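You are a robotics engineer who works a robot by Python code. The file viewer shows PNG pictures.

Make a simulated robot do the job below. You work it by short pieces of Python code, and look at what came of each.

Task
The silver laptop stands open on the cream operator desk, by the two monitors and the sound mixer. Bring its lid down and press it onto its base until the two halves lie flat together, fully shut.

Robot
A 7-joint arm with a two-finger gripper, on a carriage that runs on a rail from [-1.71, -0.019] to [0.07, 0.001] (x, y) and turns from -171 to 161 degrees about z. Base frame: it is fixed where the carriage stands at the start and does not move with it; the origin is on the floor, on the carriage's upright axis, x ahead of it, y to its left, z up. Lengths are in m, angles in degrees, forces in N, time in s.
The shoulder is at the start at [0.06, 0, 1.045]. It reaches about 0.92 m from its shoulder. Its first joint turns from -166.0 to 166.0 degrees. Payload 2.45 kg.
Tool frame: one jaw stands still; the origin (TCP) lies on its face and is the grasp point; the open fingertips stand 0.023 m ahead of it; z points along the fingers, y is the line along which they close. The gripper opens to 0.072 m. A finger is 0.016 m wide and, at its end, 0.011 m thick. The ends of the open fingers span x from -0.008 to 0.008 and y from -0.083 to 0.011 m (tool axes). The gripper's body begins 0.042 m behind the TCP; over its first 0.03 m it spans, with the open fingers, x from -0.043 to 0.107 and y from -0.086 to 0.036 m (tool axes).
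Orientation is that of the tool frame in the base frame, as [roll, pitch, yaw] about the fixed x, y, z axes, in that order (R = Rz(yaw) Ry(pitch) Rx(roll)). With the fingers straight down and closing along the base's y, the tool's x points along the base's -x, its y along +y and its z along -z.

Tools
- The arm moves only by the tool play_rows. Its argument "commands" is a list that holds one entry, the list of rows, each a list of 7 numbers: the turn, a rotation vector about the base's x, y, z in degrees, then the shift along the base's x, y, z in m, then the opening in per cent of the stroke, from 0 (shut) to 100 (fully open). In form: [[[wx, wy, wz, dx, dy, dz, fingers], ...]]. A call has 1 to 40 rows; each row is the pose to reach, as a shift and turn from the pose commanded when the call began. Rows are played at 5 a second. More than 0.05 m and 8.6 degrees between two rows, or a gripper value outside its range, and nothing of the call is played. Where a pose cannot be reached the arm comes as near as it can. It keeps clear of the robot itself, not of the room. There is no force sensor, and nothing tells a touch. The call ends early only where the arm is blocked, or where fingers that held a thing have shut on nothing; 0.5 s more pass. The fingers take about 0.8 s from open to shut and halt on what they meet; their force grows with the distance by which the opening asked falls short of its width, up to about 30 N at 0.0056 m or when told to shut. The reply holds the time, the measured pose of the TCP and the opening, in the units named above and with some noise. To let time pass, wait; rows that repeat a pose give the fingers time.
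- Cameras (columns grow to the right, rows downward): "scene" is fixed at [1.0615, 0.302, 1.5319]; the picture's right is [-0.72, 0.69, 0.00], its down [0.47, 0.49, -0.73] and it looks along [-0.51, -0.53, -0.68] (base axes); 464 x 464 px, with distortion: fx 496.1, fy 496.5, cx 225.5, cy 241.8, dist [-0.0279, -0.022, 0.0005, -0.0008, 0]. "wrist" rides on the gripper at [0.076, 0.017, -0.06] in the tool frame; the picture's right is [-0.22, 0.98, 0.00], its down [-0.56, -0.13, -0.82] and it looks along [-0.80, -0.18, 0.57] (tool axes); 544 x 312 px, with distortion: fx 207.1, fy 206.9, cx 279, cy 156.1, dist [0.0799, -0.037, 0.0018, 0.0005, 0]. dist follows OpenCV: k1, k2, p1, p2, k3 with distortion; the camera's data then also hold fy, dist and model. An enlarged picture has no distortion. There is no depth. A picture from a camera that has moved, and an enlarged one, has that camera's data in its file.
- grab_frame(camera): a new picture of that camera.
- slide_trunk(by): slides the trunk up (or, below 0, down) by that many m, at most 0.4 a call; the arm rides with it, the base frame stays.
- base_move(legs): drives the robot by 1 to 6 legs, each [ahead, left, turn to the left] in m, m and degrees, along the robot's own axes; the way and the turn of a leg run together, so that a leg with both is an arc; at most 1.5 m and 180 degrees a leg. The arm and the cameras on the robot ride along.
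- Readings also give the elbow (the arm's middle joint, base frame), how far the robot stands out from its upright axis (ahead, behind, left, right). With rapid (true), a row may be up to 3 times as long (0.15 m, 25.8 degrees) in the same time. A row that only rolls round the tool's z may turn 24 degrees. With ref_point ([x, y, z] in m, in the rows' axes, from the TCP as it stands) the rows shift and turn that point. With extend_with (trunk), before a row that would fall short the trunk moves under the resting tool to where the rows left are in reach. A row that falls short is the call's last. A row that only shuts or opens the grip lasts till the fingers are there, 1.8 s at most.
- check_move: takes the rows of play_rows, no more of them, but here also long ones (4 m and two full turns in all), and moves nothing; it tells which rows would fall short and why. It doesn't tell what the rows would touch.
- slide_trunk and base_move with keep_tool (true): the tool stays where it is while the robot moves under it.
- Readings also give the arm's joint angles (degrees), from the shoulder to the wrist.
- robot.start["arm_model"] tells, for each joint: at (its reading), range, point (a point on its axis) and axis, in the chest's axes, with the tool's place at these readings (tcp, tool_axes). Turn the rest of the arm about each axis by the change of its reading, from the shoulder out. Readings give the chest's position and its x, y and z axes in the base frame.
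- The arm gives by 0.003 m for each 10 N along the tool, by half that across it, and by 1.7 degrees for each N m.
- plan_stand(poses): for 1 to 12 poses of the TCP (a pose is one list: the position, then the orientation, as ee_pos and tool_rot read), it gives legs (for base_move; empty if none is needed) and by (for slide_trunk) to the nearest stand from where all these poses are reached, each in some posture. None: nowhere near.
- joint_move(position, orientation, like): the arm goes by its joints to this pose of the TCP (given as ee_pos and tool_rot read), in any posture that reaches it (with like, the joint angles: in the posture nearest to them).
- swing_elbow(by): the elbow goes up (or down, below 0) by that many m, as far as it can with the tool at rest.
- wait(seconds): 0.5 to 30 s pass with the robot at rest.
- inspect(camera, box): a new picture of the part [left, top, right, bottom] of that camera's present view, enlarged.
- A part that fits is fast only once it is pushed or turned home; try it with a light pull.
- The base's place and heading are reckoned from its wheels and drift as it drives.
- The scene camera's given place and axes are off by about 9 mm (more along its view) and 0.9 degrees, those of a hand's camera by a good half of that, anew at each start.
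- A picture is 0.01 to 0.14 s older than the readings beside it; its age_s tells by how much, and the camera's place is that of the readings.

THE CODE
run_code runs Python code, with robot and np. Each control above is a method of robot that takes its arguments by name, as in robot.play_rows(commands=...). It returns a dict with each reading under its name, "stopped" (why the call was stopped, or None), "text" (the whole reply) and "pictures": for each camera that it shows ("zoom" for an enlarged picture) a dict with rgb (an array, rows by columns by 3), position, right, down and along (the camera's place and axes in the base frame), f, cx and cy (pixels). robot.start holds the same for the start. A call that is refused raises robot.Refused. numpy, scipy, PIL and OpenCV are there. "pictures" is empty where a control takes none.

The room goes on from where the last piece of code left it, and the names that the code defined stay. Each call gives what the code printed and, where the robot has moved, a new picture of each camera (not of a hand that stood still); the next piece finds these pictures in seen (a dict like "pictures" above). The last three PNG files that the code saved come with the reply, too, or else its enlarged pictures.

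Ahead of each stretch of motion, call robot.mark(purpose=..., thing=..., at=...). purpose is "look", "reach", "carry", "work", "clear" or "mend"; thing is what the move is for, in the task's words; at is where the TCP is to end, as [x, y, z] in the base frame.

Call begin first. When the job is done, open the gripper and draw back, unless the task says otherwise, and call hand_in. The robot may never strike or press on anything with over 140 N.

Request:
begin()

```text
The code runs in /workdir/runs/start0.
time_s: 0.0
ee_pos: [0.5327, -0.0233, 1.1482]
tool_rot: [-180.0, 0.0, -180.0]
grip_width: 0.0722
joint angles: [7.2, 17.7, 5.8, 95.1, -24.5, 79.6, -23.6]
elbow: [0.2169, -0.0181, 1.4224]
trunk travel left (down, up): [-0.528, 0.062]
robot x, y, heading: [-0.0035, -0.001, 0.1]
stands out: [0.591, 1.921, 0.226, 0.219]
chest position: [-0.0003, 0.0001, 1.0441]
chest axes: [[1.0, 0.0, 0.0], [0.0, 1.0, 0.0], [0.0, 0.0, 1.0]]
at 0 s; pictures: scene, wrist
```

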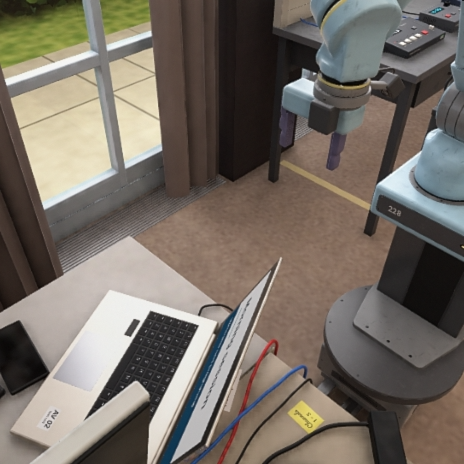

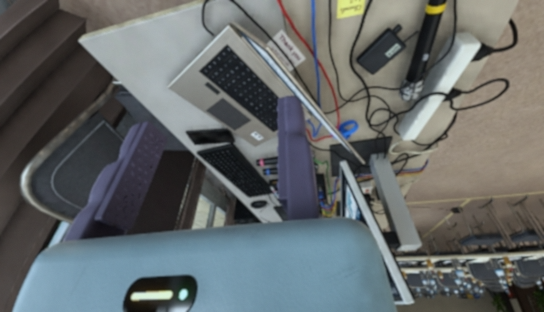

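```python
from PIL import Image
import json
print({k:v for k,v in robot.start.items() if k not in('pictures',)})
P=robot.start['pictures']
for k in P: print(k,{a:b for a,b in P[k].items() if a!='rgb'})
def save(im,name,s=1):
    I=Image.fromarray(im)
    if s!=1: I=I.resize((int(I.width*s),int(I.height*s)),Image.BICUBIC)
    I.save(name)
save(P['scene']['rgb'],'s.png',2.5);save(P['wrist']['rgb'],'w.png',2.5)
```

```text
{'stopped': None, 'text': 'time_s: 0.0\nee_pos: [0.5327, -0.0233, 1.1482]\ntool_rot: [-180.0, 0.0, -180.0]\ngrip_width: 0.0722\njoint angles: [7.2, 17.7, 5.8, 95.1, -24.5, 79.6, -23.6]\nelbow: [0.2169, -0.0181, 1.4224]\ntrunk travel left (down, up): [-0.528, 0.062]\nrobot x, y, heading: [-0.0035, -0.001, 0.1]\nstands out: [0.591, 1.921, 0.226, 0.219]\nchest position: [-0.0003, 0.0001, 1.0441]\nchest axes: [[1.0, 0.0, 0.0], [0.0, 1.0, 0.0], [0.0, 0.0, 1.0]]', 'time_s': 0.0, 'ee_pos': [0.5327, -0.0233, 1.1482], 'tool_rot': [-180.0, 0.0, -180.0], 'grip_width': 0.0722, 'joint angles': [7.2, 17.7, 5.8, 95.1, -24.5, 79.6, -23.6], 'elbow': [0.2169, -0.0181, 1.4224], 'trunk travel left (down, up)': [-0.528, 0.062], 'robot x, y, heading': [-0.0035, -0.001, 0.1], 'stands out': [0.591, 1.921, 0.226, 0.219], 'chest position': [-0.0003, 0.0001, 1.0441], 'chest axes': [[1.0, 0.0, 0.0], [0.0, 1.0, 0.0], [0.0, 0.0, 1.0]], 'arm_model': {'at': [7.23, 17.66, 5.77, 95.1, -24.5, 79.61, -23.6], 'range': [[-164.0, 164.0], [-84.0, 118.0], [-147.0, 147.0], [2.0, 147.0], [-164.0, 164.0], [-164.0, 164.0], [-172.0, 172.0]], 'point': [[0.06, 0.0, -0.1684], [0.06, 0.0, 0.0], [0.0966, -0.0046, 0.116], [0.2186, -0.0162, 0.3752], [0.329, -0.0194, 0.3706], [0.5324, -0.023, 0.2856], [0.5324, -0.0229, 0.2156]], 'axis': [[0.0, 0.0, -1.0], [0.1259, 0.992, 0.0], [0.3009, -0.0382, 0.9529], [0.0301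, 0.9991, 0.0305], [0.9227, -0.0161, -0.3853], [0.3472, 0.7935, -0.4998], [0.0002, 0.0003, -1.0]], 'slides': [False, False, False, False, False, False, False], 'tcp': [0.5324, -0.0229, 0.104], 'tool_axes': [[-1.0, 0.0006, -0.0002], [0.0006, 1.0, 0.0003], [0.0002, 0.0003, -1.0]]}}
scene {'position': array([1.0615, 0.302 , 1.5319]), 'right': array([-0.7233,  0.6905,  0.    ]), 'down': array([ 0.4703,  0.4926, -0.7322]), 'along': array([-0.5056, -0.5296, -0.681 ]), 'f': 496.1, 'cx': 225.5, 'cy': 241.8, 'fy': 496.5, 'dist': array([-0.0279, -0.022 ,  0.0005, -0.0008,  0.    ]), 'model': 'radial', 'age_s': 0.098}
wrist {'position': array([ 0.4546, -0.0052,  1.2093]), 'right': array([0.219 , 0.9757, 0.0011]), 'down': array([ 0.5594, -0.1264,  0.8192]), 'along': array([ 0.7995, -0.1787, -0.5735]), 'f': 207.1, 'cx': 279.0, 'cy': 156.1, 'fy': 206.9, 'dist': array([ 0.0799, -0.037 ,  0.0018,  0.0005,  0.    ]), 'model': 'radial', 'age_s': 0.05}
at 0 s; pictures: s.png, w.png
```

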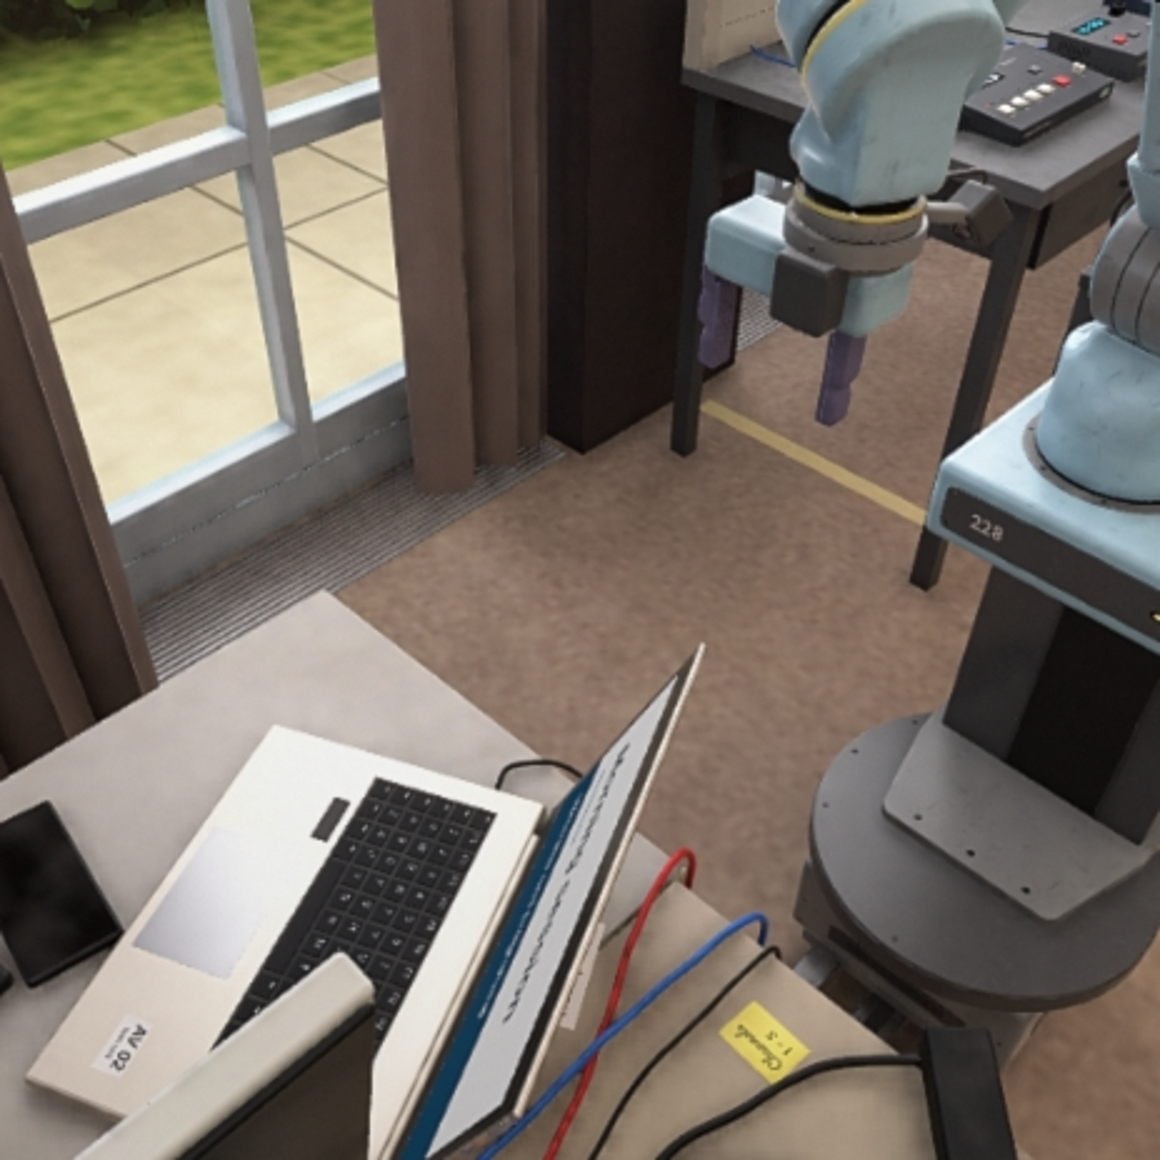

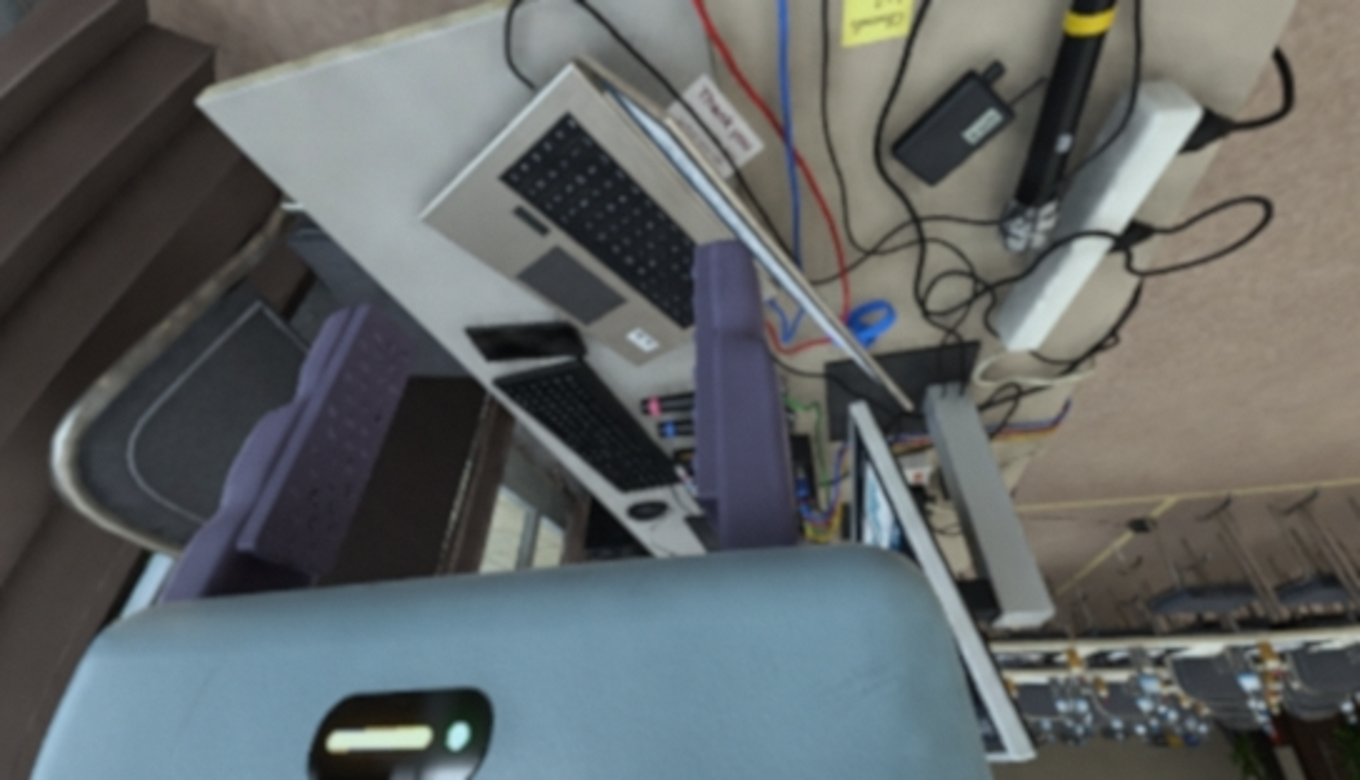

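```python
Z={}
for n,c,b in [('s1','scene',[0,230,240,464]),('s2','scene',[110,240,334,464]),('w1','wrist',[150,0,390,180])]:
    r=robot.inspect(camera=c,box=b); Z[n]=r['pictures']['zoom']
    print(n,Z[n]['rgb'].shape,{a:b for a,b in Z[n].items() if a!='rgb'})
    save(Z[n]['rgb'],n+'.png',1.5)
```

```text
s1 (464, 464, 3) {'position': array([1.0615, 0.302 , 1.5319]), 'right': array([-0.7233,  0.6905,  0.    ]), 'down': array([ 0.4703,  0.4926, -0.7322]), 'along': array([-0.5056, -0.5296, -0.681 ]), 'f': 946.4, 'cx': 435.9, 'cy': 28.5, 'age_s': 0.098}
s2 (464, 464, 3) {'position': array([1.0615, 0.302 , 1.5319]), 'right': array([-0.7233,  0.6905,  0.    ]), 'down': array([ 0.4703,  0.4926, -0.7322]), 'along': array([-0.5056, -0.5296, -0.681 ]), 'f': 1019.4, 'cx': 238.8, 'cy': 3.8, 'age_s': 0.098}
w1 (314, 544, 3) {'position': array([ 0.4546, -0.0052,  1.2093]), 'right': array([0.219 , 0.9757, 0.0011]), 'down': array([ 0.5594, -0.1264,  0.8192]), 'along': array([ 0.7995, -0.1787, -0.5735]), 'f': 369.4, 'cx': 287.2, 'cy': 270.9, 'age_s': 0.05}
at 0 s; pictures: s1.png, s2.png, w1.png
```

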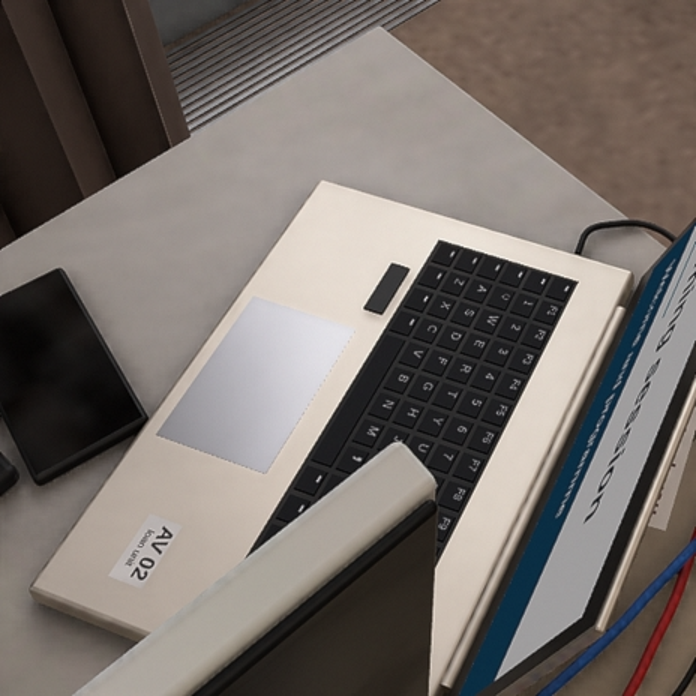

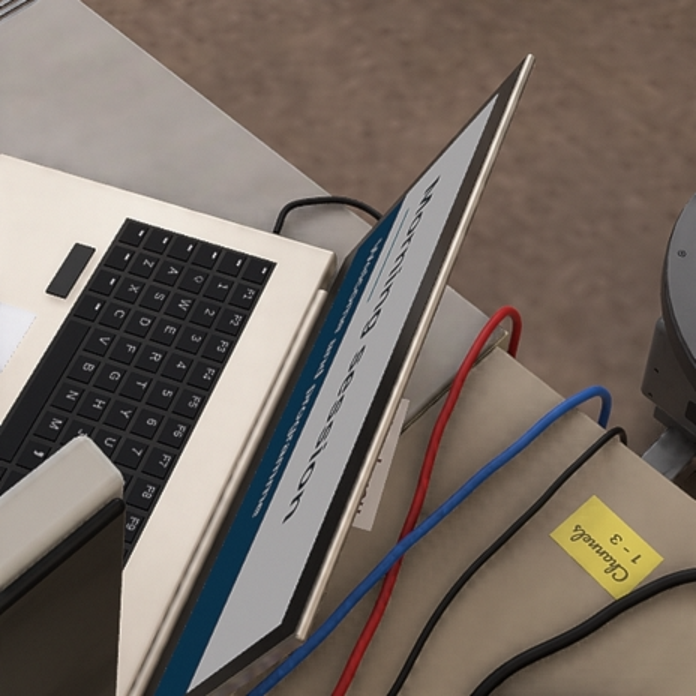

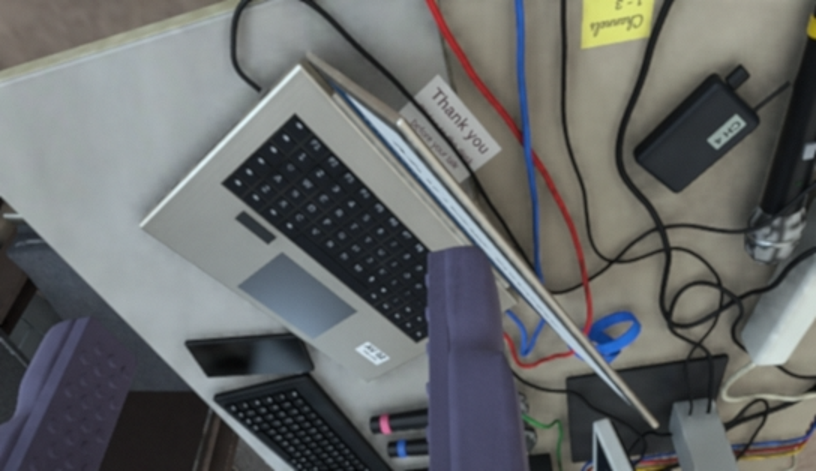

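```python
for n,c,b in [('s3','scene',[102,298,162,358]),('w2','wrist',[185,68,245,108])]:
    r=robot.inspect(camera=c,box=b); Z[n]=r['pictures']['zoom']
    print(n,Z[n]['rgb'].shape,{a:b for a,b in Z[n].items() if a!='rgb'})
    save(Z[n]['rgb'],n+'.png',2)
def ray(p,u,v,s=1):
    u=(u+.5)/s-.5; v=(v+.5)/s-.5
    if 'dist' in p:
        import cv2
        K=np.array([[p['f'],0,p['cx']],[0,p['fy'],p['cy']],[0,0,1]])
        x,y=cv2.undistortPoints(np.array([[[u,v]]],float),K,np.array(p['dist'])).ravel()
    else: x=(u-p['cx'])/p['f'];y=(v-p['cy'])/p['f']
    d=np.array(p['along'])+x*np.array(p['right'])+y*np.array(p['down'])
    return np.array(p['position']),d/np.linalg.norm(d)
def tri(*rays):
    A=np.zeros((3,3));b=np.zeros(3)
    for o,d in rays:
        M=np.eye(3)-np.outer(d,d);A+=M;b+=M@o
    X=np.linalg.solve(A,b)
    return X,[round(float(np.linalg.norm(np.cross(X-o,d))),4) for o,d in rays]
np.set_printoptions(precision=4,suppress=True)
pts={'FL':(('s1',321,181),('w1',141,226)),'FR':(('s1',30,589),('w1',368,380)),'BL':(('s1',631,271),('w1',301,64)),
'kFL':(('s1',439,240),('w1',222,183)),'kBL':(('s1',578,281),('w1',296,114)),
'tp1':(('s1',253,296),('w1',238,287)),'tp2':(('s1',355,330),('w1',283,253)),'tp3':(('s1',266,473),('w1',357,311)),'tp4':(('s1',157,435),('w1',312,340)),
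'TL':(('s2',531,55),('w1',400,121)),'TR':(('s2',302,638),('w1',657,426)),
'note':(('s2',551,534),('w1',583,48)),'note2':(('s2',618,599),('w1',649,37)),
'av':(('s1',145,553),('w1',373,353))}
X={}
for k,v in pts.items():
    X[k],e=tri(*[ray(Z[n],a,b,1.5) for n,a,b in v]);print(k,X[k],e)
```

```text
s3 (464, 464, 3) {'position': array([1.0615, 0.302 , 1.5319]), 'right': array([-0.7233,  0.6905,  0.    ]), 'down': array([ 0.4703,  0.4926, -0.7322]), 'along': array([-0.5056, -0.5296, -0.681 ]), 'f': 3818.2, 'cx': 953.0, 'cy': -432.1, 'age_s': 0.098}
w2 (314, 544, 3) {'position': array([ 0.4546, -0.0052,  1.2093]), 'right': array([0.219 , 0.9757, 0.0011]), 'down': array([ 0.5594, -0.1264,  0.8192]), 'along': array([ 0.7995, -0.1787, -0.5735]), 'f': 1636.0, 'cx': 769.9, 'cy': 688.3, 'age_s': 0.05}
FL [ 0.7489 -0.3877  0.7197] [0.0041, 0.0041]
FR [ 1.0553 -0.2362  0.7196] [0.0041, 0.0041]
BL [ 0.6377 -0.159   0.7237] [0.0057, 0.0057]
kFL [ 0.7203 -0.2766  0.7237] [0.0047, 0.0047]
kBL [ 0.6727 -0.1776  0.7268] [0.0046, 0.0046]
tp1 [ 0.8455 -0.3267  0.7249] [0.0037, 0.0037]
tp2 [ 0.8105 -0.2534  0.7255] [0.0036, 0.0036]
tp3 [ 0.9133 -0.2033  0.7246] [0.0032, 0.0032]
tp4 [ 0.9496 -0.2762  0.725 ] [0.0019, 0.0019]
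TL [ 0.5874 -0.0538  0.9485] [0.0047, 0.0047]
TR [0.892  0.0958 0.9482] [0.0024, 0.0024]
note [0.6797 0.0675 0.7146] [0.0043, 0.0043]
note2 [0.6824 0.1186 0.716 ] [0.0042, 0.0042]
av [ 0.995  -0.2086  0.7231] [0.0031, 0.0031]
at 0 s; pictures: s3.png, w2.png
```

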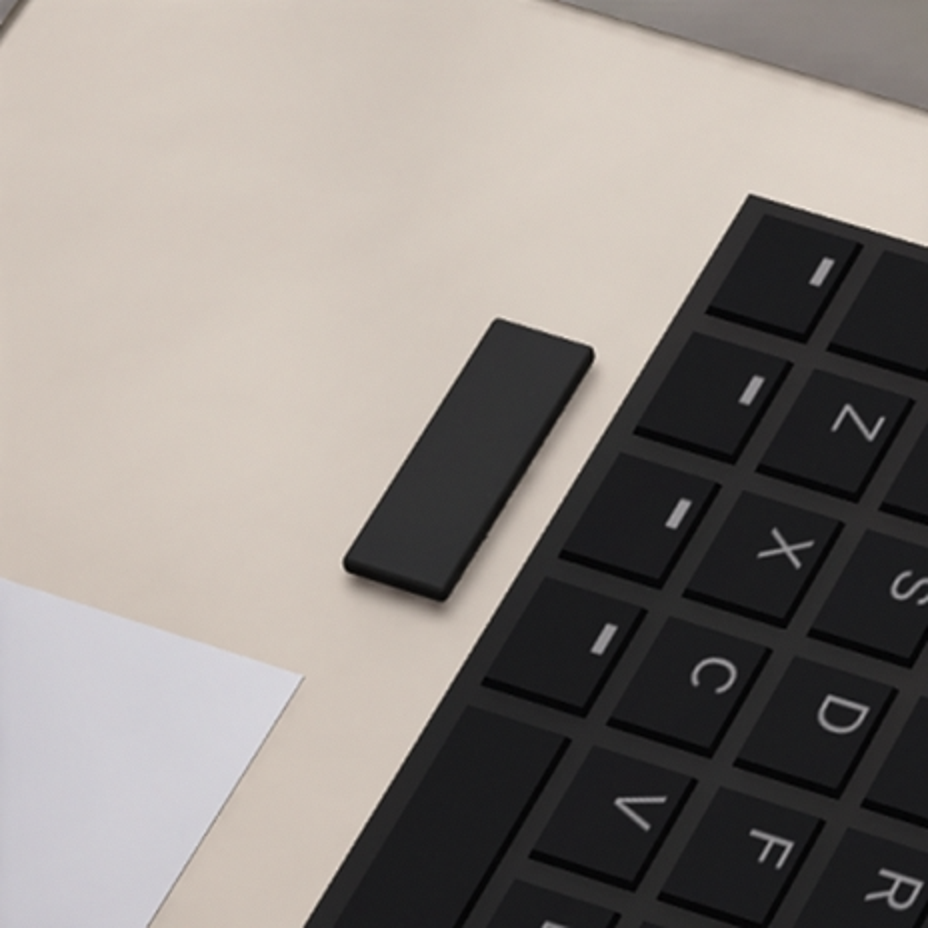

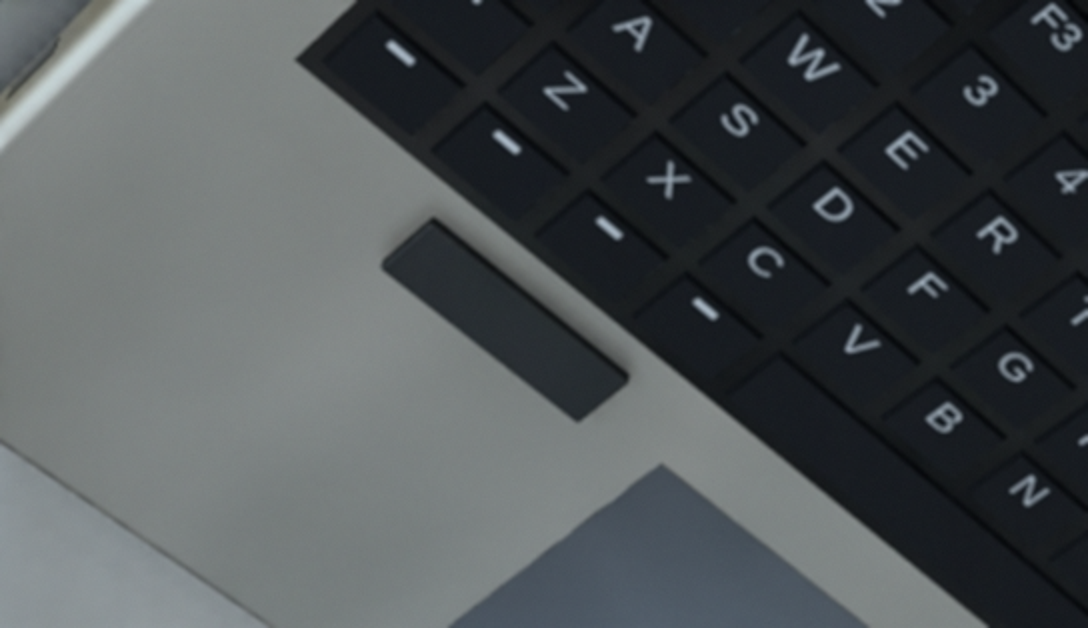

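```python
for n,c,b in [('s4','scene',[118,314,146,342]),('w3','wrist',[200,77,226,97])]:
    r=robot.inspect(camera=c,box=b); Z[n]=r['pictures']['zoom']
    print(n,Z[n]['rgb'].shape,{a:b for a,b in Z[n].items() if a!='rgb'})
    save(Z[n]['rgb'],n+'.png',2)
pts={'kFL':(('s3',750,195),('w2',296,59)),'tp2':(('s3',303,677),('w2',661,464)),
'o1':(('s3',497,318),('w2',381,266)),'o2':(('s3',595,348),('w2',434,220)),'o3':(('s3',445,592),('w2',629,380)),'o4':(('s3',343,561),('w2',578,422)),
'Z':(('s3',858,422),('w2',565,91)),'X':(('s3',786,548),('w2',668,180)),'C':(('s3',713,679),('w2',768,261)),'D':(('s3',840,718),('w2',833,205))}
for k,v in pts.items():
    X[k],e=tri(*[ray(Z[n],a,b,2) for n,a,b in v]);print(k,X[k],e)
```

```text
s4 (464, 464, 3) {'position': array([1.0615, 0.302 , 1.5319]), 'right': array([-0.7233,  0.6905,  0.    ]), 'down': array([ 0.4703,  0.4926, -0.7322]), 'along': array([-0.5056, -0.5296, -0.681 ]), 'f': 7466.6, 'cx': 1640.7, 'cy': -1066.0, 'age_s': 0.098}
w3 (314, 544, 3) {'position': array([ 0.4546, -0.0052,  1.2093]), 'right': array([0.219 , 0.9757, 0.0011]), 'down': array([ 0.5594, -0.1264,  0.8192]), 'along': array([ 0.7995, -0.1787, -0.5735]), 'f': 2430.6, 'cx': 1036.1, 'cy': 958.0, 'age_s': 0.05}
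kFL [ 0.7201 -0.2777  0.7236] [0.004, 0.004]
tp2 [ 0.8095 -0.254   0.7248] [0.0035, 0.0035]
o1 [ 0.7581 -0.2826  0.7261] [0.0038, 0.0038]
o2 [ 0.7517 -0.2692  0.7262] [0.004, 0.004]
o3 [ 0.7893 -0.2506  0.7269] [0.0037, 0.0037]
o4 [ 0.796  -0.2638  0.7267] [0.0037, 0.0037]
Z [ 0.7339 -0.2359  0.7261] [0.0039, 0.0039]
X [ 0.7531 -0.2263  0.7262] [0.0038, 0.0038]
C [ 0.7721 -0.2166  0.7259] [0.0039, 0.0039]
D [ 0.764  -0.201   0.7258] [0.0037, 0.0037]
at 0 s; pictures: s4.png, w3.png
```

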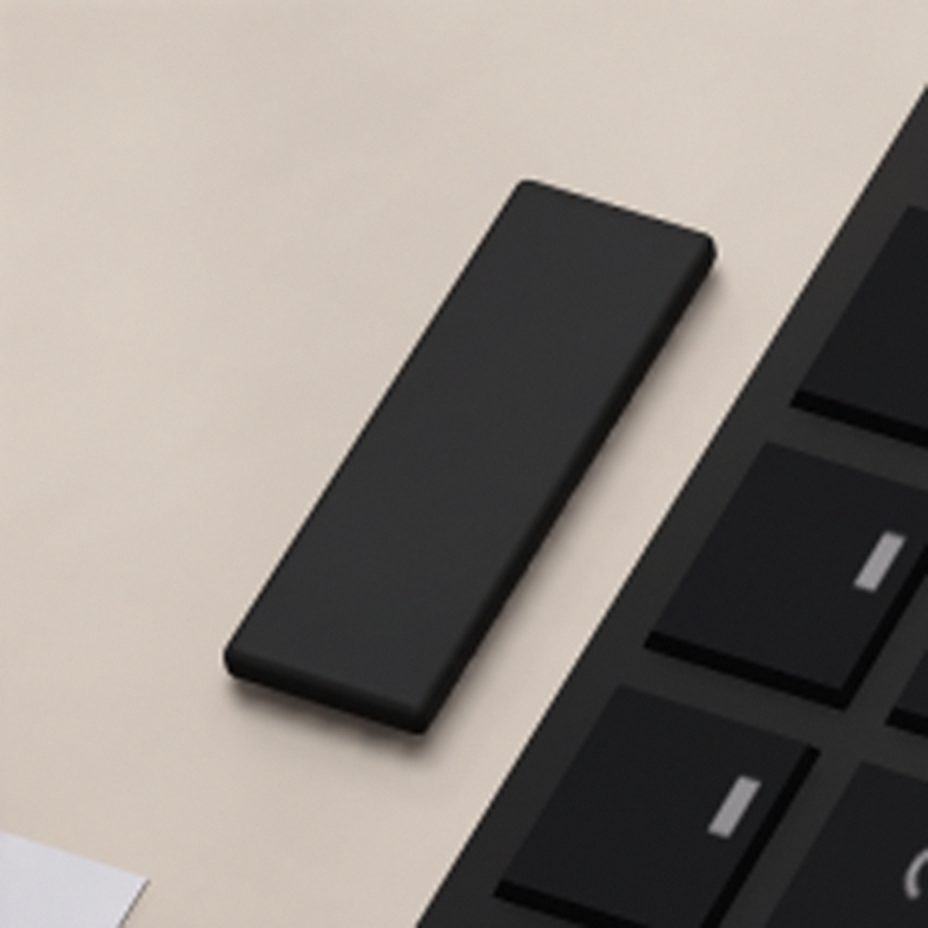

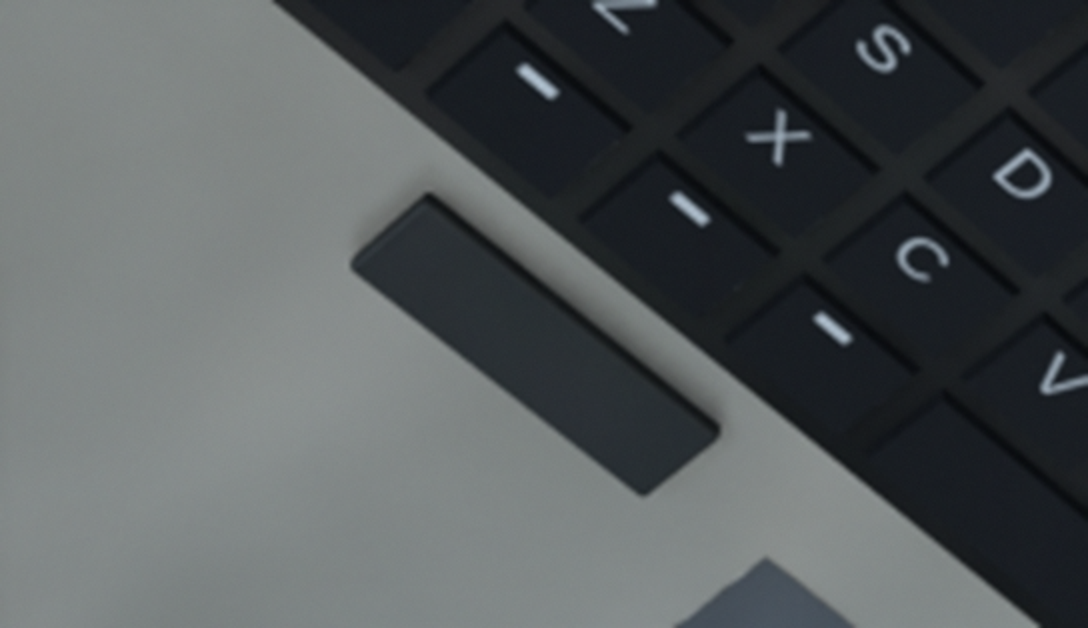

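```python
for n,c,b in [('s5','scene',[265,65,385,185]),('w4','wrist',[210,10,290,66]),('s6','scene',[180,245,300,365])]:
    r=robot.inspect(camera=c,box=b); Z[n]=r['pictures']['zoom']
    print(n,r['ee_pos'] if 'ee_pos' in r else None)
    save(Z[n]['rgb'],n+'.png',2)
print('monitor top corner',tri(ray(P['scene'],372,995,2.5),ray(P['wrist'],1033,757,2.5)),tri(ray(P['scene'],342,953,2.5),ray(P['wrist'],1005,757,2.5)))
print('desk corner',tri(ray(P['scene'],325,590,2.5),ray(P['wrist'],197,102,2.5)))
```

```text
s5 None
w4 None
s6 None
monitor top corner (array([0.9728, 0.1283, 1.2021]), [0.0006, 0.0006]) (array([0.9709, 0.1099, 1.202 ]), [0.0003, 0.0003])
desk corner (array([ 0.6027, -0.5215,  0.6997]), [0.0036, 0.0036])
at 0 s; pictures: s5.png, w4.png, s6.png
```

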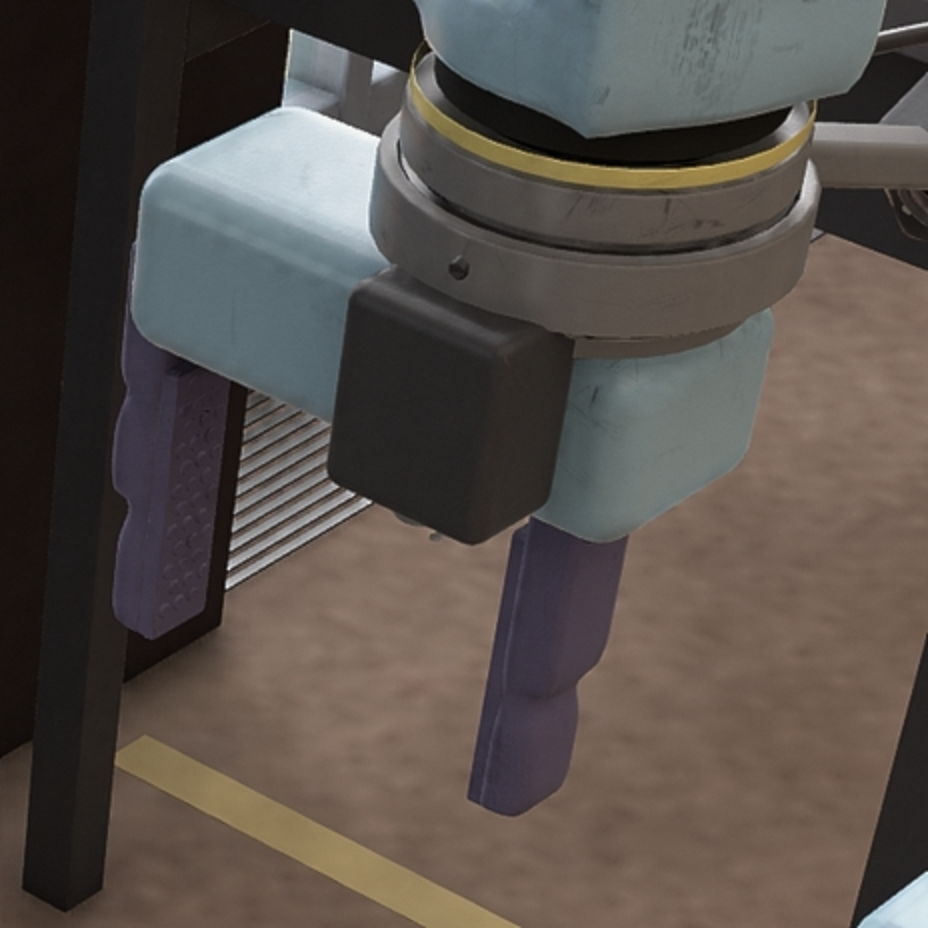

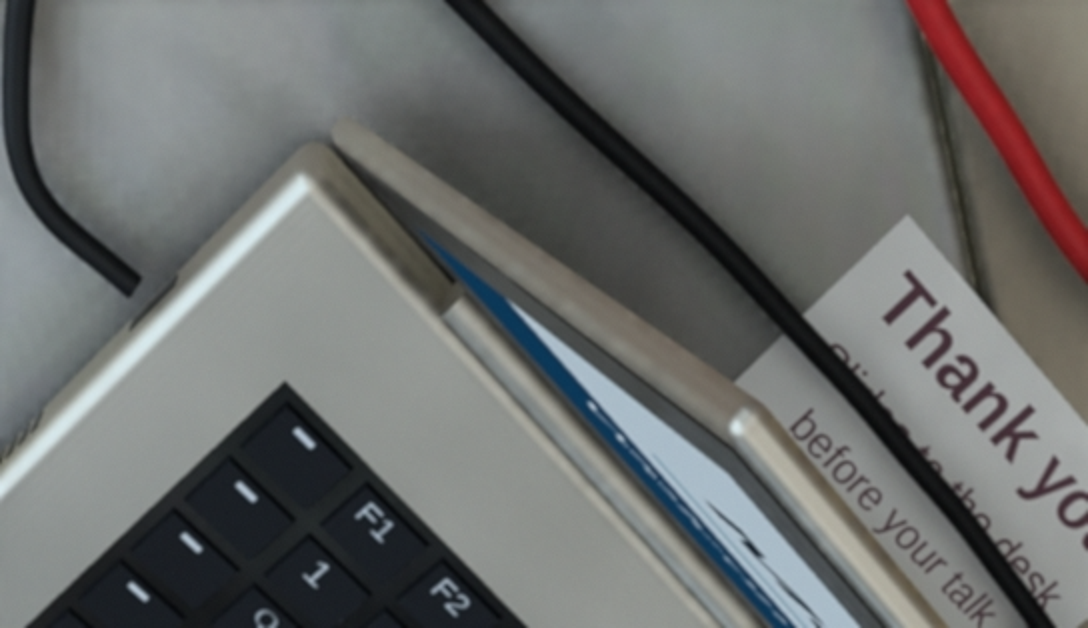

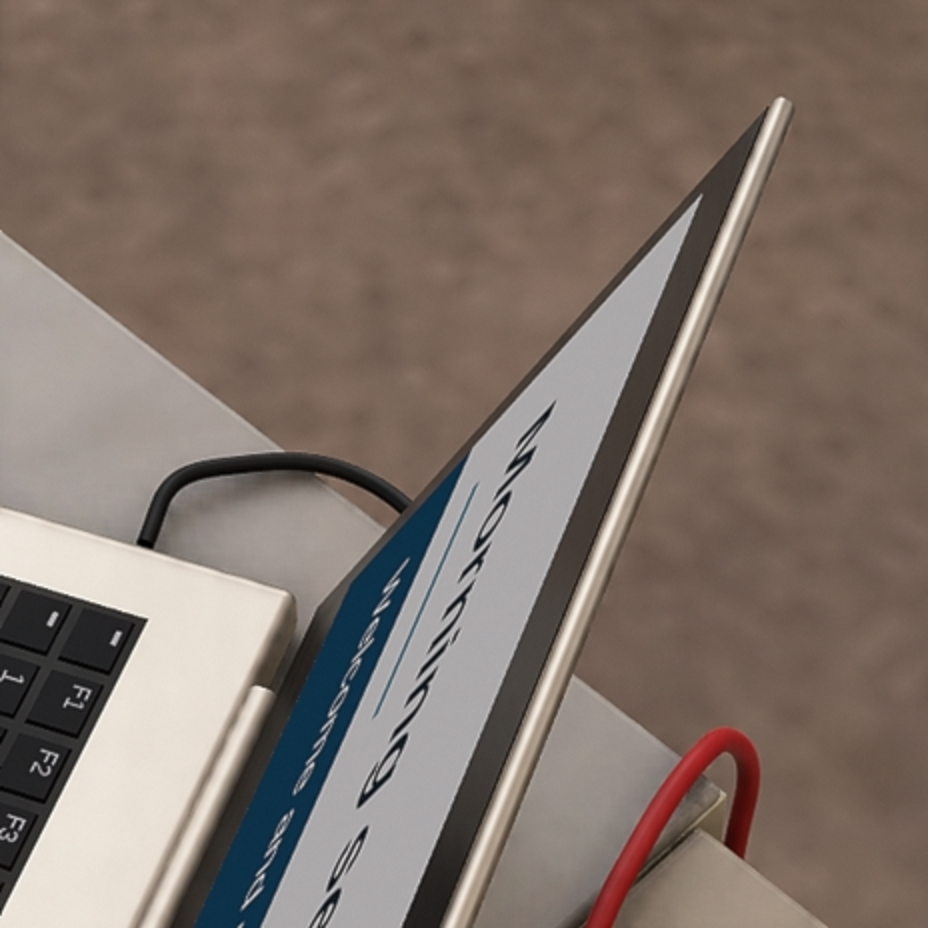

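```python
from scipy.spatial.transform import Rotation as Ro
from scipy.optimize import least_squares
def proj(p,Xw,s=1):
    d=np.asarray(Xw)-p['position'];z=d@p['along'];x=d@p['right']/z;y=d@p['down']/z
    if 'dist' in p:
        k1,k2,p1,p2,k3=p['dist'];r2=x*x+y*y;g=1+k1*r2+k2*r2*r2
        x,y=x*g+2*p1*x*y+p2*(r2+2*x*x),y*g+p1*(r2+2*y*y)+2*p2*x*y
    return (np.array([x*p['f']+p['cx'],y*p.get('fy',p['f'])+p['cy']])+.5)*s-.5
tcp0=np.array([0.5324,-0.023,1.1482])
print(proj(Z['s5'],tcp0+[0.008,0,-0.023],2),proj(Z['s5'],tcp0+[0.008,-0.072,-0.023],2))
obs={'FL':[('s1',321,181,1.5),('w1',141,226,1.5)],'FR':[('s1',30,589,1.5),('w1',368,380,1.5)],'BL':[('s6',287,594,2),('w4',303,177,2)],
'kFL':[('s3',750,195,2),('w2',296,59,2)],'kBL':[('s6',147,619,2),('w4',285,381,2)],
'tp1':[('s1',253,296,1.5),('w1',238,287,1.5)],'tp2':[('s3',303,677,2),('w2',661,464,2)],'tp3':[('s1',266,473,1.5),('w1',357,311,1.5)],'tp4':[('s1',157,435,1.5),('w1',312,340,1.5)],
'TL':[('s6',783,102,2),('w4',745,418,2)],'TR':[('s2',302,636,1.5),('w1',656,425,1.5)],
'n1':[('s2',551,534,1.5),('w1',583,48,1.5)],'n2':[('s2',618,599,1.5),('w1',649,37,1.5)],
'barrel':[('s6',263,690,2),('w4',455,308,2)],
'o1':[('s3',497,318,2),('w2',381,266,2)],'o4':[('s3',343,561,2),('w2',578,422,2)]}
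known=[('s5',469,798,2,tcp0+[0.008,0,-0.023]),('s5',153,638,2,tcp0+[0.008,-0.072,-0.023])]
def corr(p,c):
    B=np.array([p['right'],p['down'],p['along']]).T
    B2=B@Ro.from_rotvec(c[3:6]).as_matrix()
    q=dict(p);q['position']=p['position']+B@c[:3];q['right'],q['down'],q['along']=B2.T
    return q
def BA():
    names=list(obs)
    X0=np.array([tri(*[ray(Z[n],a,b,s) for n,a,b,s in obs[k]])[0] for k in names])
    def res(x):
        cs,cw=x[:6],x[6:12];zp=x[12];XX=x[13:].reshape(-1,3);r=[]
        r+=list(cs/np.array([.005,.005,.008,.009,.009,.009]))+list(cw/np.array([.003,.003,.004,.005,.005,.005]))
        C={n:corr(Z[n],cs if n[0]=='s' else cw) for n in {o[0] for v in obs.values() for o in v}|{k[0] for k in known}}
        for k,Xk in zip(names,XX):
            for n,a,b,s in obs[k]:
                o,d=ray(C[n],a,b,s); sig=np.hypot(1.2/(Z[n]['f']*s)*np.linalg.norm(Xk-o),0.0003 if k[0] in 'ktn' else 0.001)
                r+=list(np.cross(Xk-o,d)/sig)
            if k[:2] in('tp','kF','kB'): r.append((Xk[2]-zp)/0.0003)
        for n,a,b,s,Xk in known:
            o,d=ray(C[n],a,b,s); r+=list(np.cross(Xk-o,d)/0.0012)
        return np.array(r)
    S=least_squares(res,np.r_[np.zeros(12),0.724,X0.ravel()])
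    cov=np.linalg.inv(S.jac.T@S.jac)
    print('cost',S.cost,'cs',S.x[:6],'cw',S.x[6:12],'zp',S.x[12],'+-',cov[12,12]**.5)
    return S.x[:6],S.x[6:12],S.x[12],dict(zip(names,S.x[13:].reshape(-1,3)))
cs,cw,zp,X=BA()
def frame():
    d=(X['FR']-X['FL'])+(X['TR']-X['TL']);d[2]=0;U=d/np.linalg.norm(d);V=np.cross([0,0,1],U)
    O=X['BL'].copy();O[2]=zp
    print('yaw',np.degrees(np.arctan2(U[1],U[0])))
    for k in X: print(k,X[k],np.array([U,V,[0,0,1]])@(X[k]-O))
    return O,U,V
O,U,V=frame();W=np.array([0,0,1.])
def toolR(b):
    b=np.radians(b);z=-np.sin(b)*V-np.cos(b)*W;x=-U
    return np.array([x,np.cross(z,x),z]).T
def pose(th,b,u=0.12,r=0.225,gap=0):
    t=np.radians(th);e=-np.cos(t)*V+np.sin(t)*W;n=np.sin(t)*V+np.cos(t)*W
    c=O+u*U+0.004*V-0.003*W+r*e+(0.011+gap)*n;R=toolR(b)
    return c-0.023*R[:,2],R
ps=[list(p)+list(Ro.from_matrix(R).as_euler('xyz',degrees=True)) for p,R in [pose(122,50),pose(90,45),pose(60,40),pose(30,35),pose(-2,30)]]
print(np.array(ps));print(robot.plan_stand(poses=ps))
```

```text
[509.2873 790.7599] [216.9898 640.6599]
cost 7.352926174562651 cs [ 0.0026 -0.0021  0.0075 -0.0003  0.0109  0.0041] cw [-0.0006  0.0006 -0.0005 -0.0003  0.0008 -0.0003] zp 0.7366243149657846 +- 0.006200197470869521
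yaw 25.60143010603577
FL [ 0.7395 -0.373   0.7344] [ 0.0009 -0.2448 -0.0023]
FR [ 1.0411 -0.2293  0.7311] [ 0.335  -0.2455 -0.0056]
BL [ 0.6329 -0.1527  0.7341] [ 0.      0.     -0.0025]
kFL [ 0.712  -0.2668  0.7366] [ 0.022  -0.1371 -0.    ]
kBL [ 0.6656 -0.1704  0.7366] [ 0.0219 -0.0301  0.    ]
tp1 [ 0.8343 -0.316   0.7367] [ 0.1111 -0.2344  0.    ]
tp2 [ 0.7997 -0.2447  0.7366] [ 0.1106 -0.155   0.    ]
tp3 [ 0.9021 -0.1955  0.7366] [ 0.2242 -0.1549 -0.    ]
tp4 [ 0.9368 -0.2664  0.7366] [ 0.2249 -0.2339 -0.    ]
TL [ 0.5833 -0.0489  0.9538] [0.0001 0.115  0.2171]
TR [0.8837 0.0959 0.9517] [0.3336 0.1157 0.2151]
n1 [0.6747 0.0701 0.7218] [ 0.134   0.1828 -0.0148]
n2 [0.6778 0.1206 0.7224] [ 0.1585  0.227  -0.0142]
barrel [ 0.6597 -0.1331  0.737 ] [0.0326 0.006  0.0004]
o1 [ 0.7491 -0.2719  0.7387] [ 0.0533 -0.1577  0.0021]
o4 [ 0.7863 -0.2541  0.7388] [ 0.0946 -0.1577  0.0022]
[[   0.6762    0.0346    0.9334 -130.        0.     -154.3986]
 [   0.7276   -0.0726    0.9749 -135.        0.     -154.3986]
 [   0.7775   -0.1767    0.9516 -140.       -0.     -154.3986]
 [   0.8155   -0.2561    0.8745 -145.        0.     -154.3986]
 [   0.8318   -0.29      0.7567 -150.        0.     -154.3986]]
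{'stopped': None, 'text': 'legs: [[0.0677, 0.0007, 0.0], [0.0, 0.0, -15.0]]\nby: -0.1', 'legs': [[0.0677, 0.0007, 0.0], [0.0, 0.0, -15.0]], 'by': -0.1, 'pictures': {}}
at 0 s; pictures: scene, wrist
```

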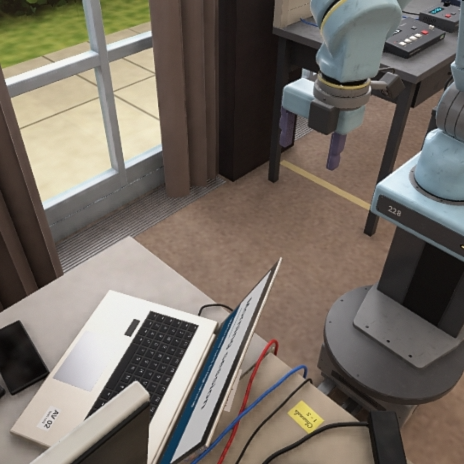

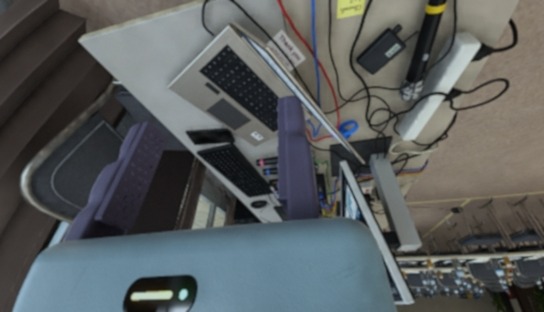

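```python
def P6(p,R): return [float(a) for a in list(p)+list(Ro.from_matrix(R).as_euler('xyz',degrees=True))]
for u in (0.08,0.10,0.12):
  for b in (30,35,40):
    ps=[P6(*pose(th,bb,u=u,r=0.215)) for th,bb in [(122,50),(90,47),(60,(b+50)/2),(30,b+3),(-4,b)]]
    r=robot.plan_stand(poses=ps);print(u,b,r['text'].replace('\n',' '))
def rows_from(p0,R0,poses,g=0):
    return [[float(a) for a in list(Ro.from_matrix(R@R0.T).as_rotvec(degrees=True))+list(p-p0)+[g if np.isscalar(g) else g[i]]] for i,(p,R) in enumerate(poses)]
R0=Ro.from_euler('xyz',robot.start['tool_rot'],degrees=True).as_matrix()
for u,b in [(0.10,35),(0.12,35),(0.10,30)]:
    path=[pose(th,np.interp(th,[0,120],[b,50]),u=u,r=0.215) for th in np.linspace(125,-4,14)]
    path=[(p-np.array([0.066,0,0]),R) for p,R in path]
    print(u,b,robot.check_move(commands=[rows_from(tcp0,R0,path)])['text'])
```

```text
0.08 30 legs: [[0.0677, 0.0007, 0.0]] by: 0.0
0.08 35 legs: [[0.0677, 0.0007, 0.0]] by: 0.0
0.08 40 legs: [[0.0677, 0.0007, 0.0]] by: -0.1
0.1 30 legs: [[0.0677, 0.0007, 0.0]] by: 0.0
0.1 35 legs: [[0.0677, 0.0007, 0.0]] by: 0.0
0.1 40 legs: [[0.0677, 0.0007, 0.0]] by: 0.0
0.12 30 legs: [[0.0677, 0.0007, 0.0]] by: -0.1
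0.12 35 legs: [[0.0677, 0.0007, 0.0]] by: 0.0
0.12 40 legs: [[0.0677, 0.0007, 0.0]] by: 0.0
0.1 35 every row is in reach
0.12 35 every row is in reach
0.1 30 every row is in reach
at 0 s; pictures: scene, wrist
```

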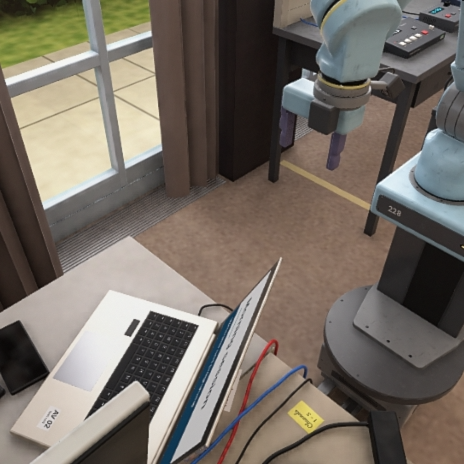

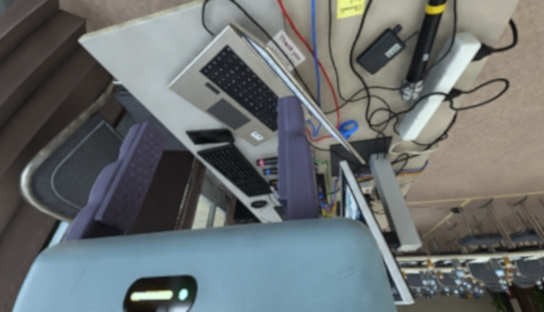

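```python
robot.mark(purpose='reach',thing='laptop lid',at=[0.598,-0.023,1.148])
r=robot.base_move(legs=[[0.066,0.0007,0.0]]);print(r['text']);last=r
def zoomAt(n,cam,Xw,h,s=2,ref=None):
    p=robot.grab_frame(camera=cam)['pictures'][cam]
    c=proj(corr(p,cs if cam=='scene' else cw),Xw);H,Wd=p['rgb'].shape[:2]
    hv=h*H/Wd
    c=np.clip(c,[h,hv],[Wd-h,H-hv])
    Z[n]=robot.inspect(camera=cam,box=[int(c[0]-h),int(c[1]-hv),int(c[0]+h),int(c[1]+hv)])['pictures']['zoom']
    save(Z[n]['rgb'],n+'.png',s)
zoomAt('w5','wrist',O+0.12*U-0.14*V,75)
```

```text
time_s: 1.2
ee_pos: [0.5957, -0.0241, 1.1485]
tool_rot: [-180.0, 0.0, 179.9]
grip_width: 0.0722
joint angles: [7.2, 17.7, 5.8, 95.1, -24.5, 79.6, -23.6]
elbow: [0.2845, -0.0151, 1.4229]
trunk travel left (down, up): [-0.528, 0.062]
robot x, y, heading: [0.0662, 0.0029, 0.2]
stands out: [0.591, 1.985, 0.226, 0.218]
chest position: [0.0632, 0.0007, 1.0445]
chest axes: [[1.0, -0.001, -0.0002], [0.001, 1.0, 0.0001], [0.0002, -0.0001, 1.0]]
at 1 s; pictures: scene, wrist, w5.png
```

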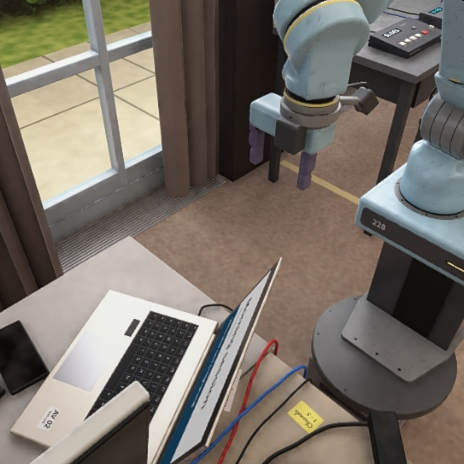

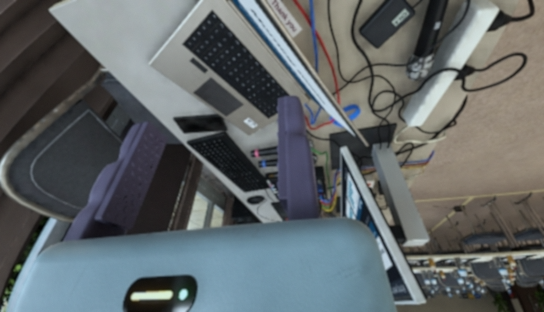

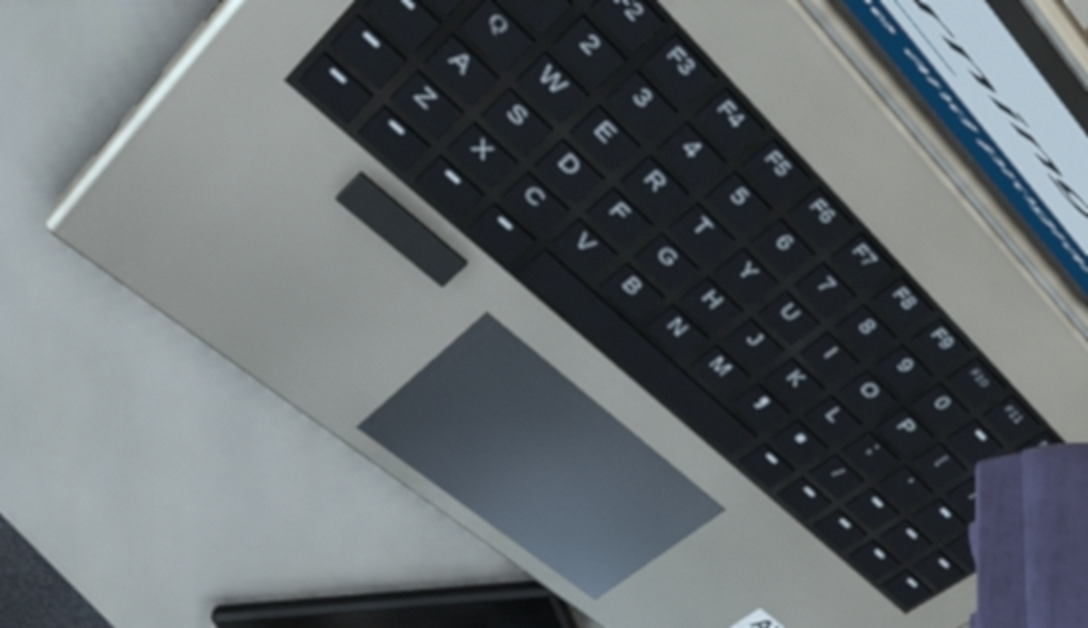

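```python
for k,(a,b) in {'FL':(49,227),'kFL':(285,79),'tp1':(356,427),'tp2':(487,312),'tp3':(726,509),'tp4':(596,598),'o1':(334,198),'o4':(444,287)}.items(): obs[k].append(('w5',a,b,2))
cs,cw,zp,X=BA();O,U,V=frame()
def cur(r): return np.array(r['ee_pos']),Ro.from_euler('xyz',r['tool_rot'],degrees=True).as_matrix()
p0,R0=cur(last)
p1,R1=pose(118,50,u=0.115,r=0.215,gap=0.028)
pc=p1+0.05*V+0.07*W
N=11;path=[];dR=Ro.from_matrix(R1@R0.T).as_rotvec()
for i in range(1,N+1):
    t=i/N;s=0.25*t+0.75*t*t*(3-2*t)
    path.append(((1-s)**2*p0+2*s*(1-s)*pc+s*s*p1,Ro.from_rotvec(dR*s).as_matrix()@R0))
L=np.array([U,V,W])
print(np.array([L@(p+0.023*R[:,2]-O) for p,R in path]))
rows=rows_from(p0,R0,path,[80,60,40,20]+[0]*(N-4))
chk=robot.check_move(commands=[rows])['text'];print(chk)
if 'every row is in reach' in chk:
    robot.mark(purpose='reach',thing='laptop lid',at=[float(a) for a in p1])
    last=robot.play_rows(commands=[rows]);print(last['text'],p1);cmd=(p1,R1)
```

```text
cost 14.927573945725246 cs [ 0.0009 -0.0029  0.0211  0.0025  0.0158  0.0093] cw [ 0.0006  0.0021  0.0032 -0.0055 -0.0018  0.0036] zp 0.7506158630427724 +- 0.003414721943056769
yaw 25.296039782795884
FL [ 0.7359 -0.3636  0.7489] [ 0.0006 -0.2382 -0.0017]
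FR [ 1.0305 -0.225   0.7462] [ 0.3262 -0.2387 -0.0044]
BL [ 0.6335 -0.1486  0.748 ] [ 0.      0.     -0.0026]
kFL [ 0.7098 -0.2601  0.7506] [ 0.0213 -0.1334  0.    ]
kBL [ 0.6653 -0.166   0.7506] [ 0.0213 -0.0293 -0.    ]
tp1 [ 0.8284 -0.3094  0.7506] [ 0.1075 -0.2287  0.    ]
tp2 [ 0.7954 -0.2392  0.7507] [ 0.1076 -0.1511  0.    ]
tp3 [ 0.8954 -0.192   0.7506] [ 0.2182 -0.1512 -0.    ]
tp4 [ 0.9284 -0.2612  0.7506] [ 0.2185 -0.2278 -0.    ]
TL [ 0.585  -0.0477  0.9602] [-0.0008  0.1119  0.2096]
TR [0.8798 0.0922 0.959 ] [0.3256 0.1124 0.2084]
n1 [0.6757 0.0678 0.7351] [ 0.1305  0.1777 -0.0155]
n2 [0.679  0.117  0.7355] [ 0.1545  0.2207 -0.0151]
barrel [ 0.6598 -0.1298  0.7507] [0.0317 0.0058 0.0001]
o1 [ 0.7459 -0.2655  0.7527] [ 0.0516 -0.1537  0.0021]
o4 [ 0.7823 -0.2481  0.7528] [ 0.092  -0.1536  0.0022]
[[0.0264 0.134  0.3634]
 [0.0386 0.1423 0.3439]
 [0.0536 0.1514 0.3191]
 [0.0691 0.1592 0.2918]
 [0.0835 0.1641 0.2643]
 [0.0955 0.1653 0.2386]
 [0.1044 0.1629 0.2161]
 [0.1102 0.1574 0.1975]
 [0.1134 0.1504 0.1833]
 [0.1147 0.1437 0.1737]
 [0.115  0.1394 0.1685]]
every row is in reach
time_s: 3.8
ee_pos: [0.671, 0.0435, 0.9348]
tool_rot: [-130.1, 0.1, -154.6]
grip_width: 0.0001
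joint angles: [-29.9, 45.5, -15.4, 103.6, -75.6, 52.5, 30.7]
elbow: [0.4045, 0.1508, 1.3026]
joints allow a turn about the tool's z of: [260.0, -200.0]
trunk travel left (down, up): [-0.528, 0.062]
robot x, y, heading: [0.0666, 0.0029, 0.2]
stands out: [0.635, 1.985, 0.232, 0.219]
chest position: [0.0631, 0.0007, 1.0445]
chest axes: [[1.0, -0.001, 0.0003], [0.001, 1.0, 0.0001], [-0.0003, -0.0001, 1.0]] [0.6704 0.0425 0.9339]
at 4 s; pictures: scene, wrist
```

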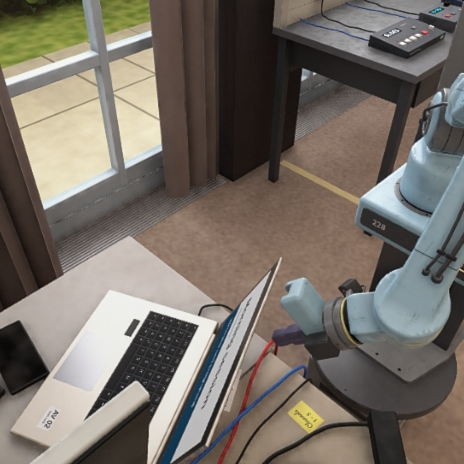

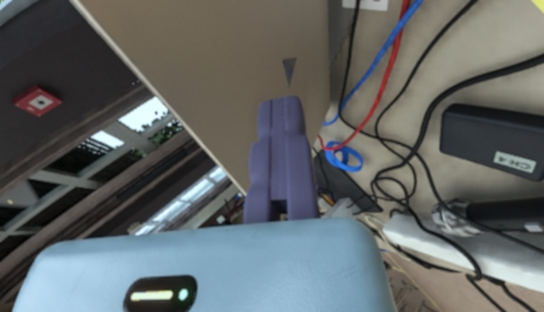

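```python
print(r['pictures'].keys())
Z['wB']=r['pictures']['wrist'];Z['sB']=r['pictures']['scene'];Z['wA']=P['wrist'];Z['sA']=P['scene'];Z['wC']=seen['wrist']
save(Z['wB']['rgb'],'wB.png',2.5);save(Z['wC']['rgb'],'wC.png',2.5)
pC,RC=cur(last)
zoomAt('s7','scene',pC+0.01*RC[:,2],45)
for x in(-.008,.008):
  for y in(-.011,0,.011): print(x,y,proj(corr(Z['s7'],cs),pC+RC@[x,y,0.023],2),proj(Z['s7'],pC+RC@[x,y,0.023],2),proj(Z['wC'],pC+RC@[x,y,0.023],2.5))
```

```text
dict_keys([])
Traceback (most recent call last):
  File "code10", line 3, in <module>
    Z['wB']=r['pictures']['wrist'];Z['sB']=r['pictures']['scene'];Z['wA']=P['wrist'];Z['sA']=P['scene'];Z['wC']=seen['wrist']
            ~~~~~~~~~~~~~^^^^^^^^^
KeyError: 'wrist'
at 4 s; pictures: none, as the robot has not moved
```

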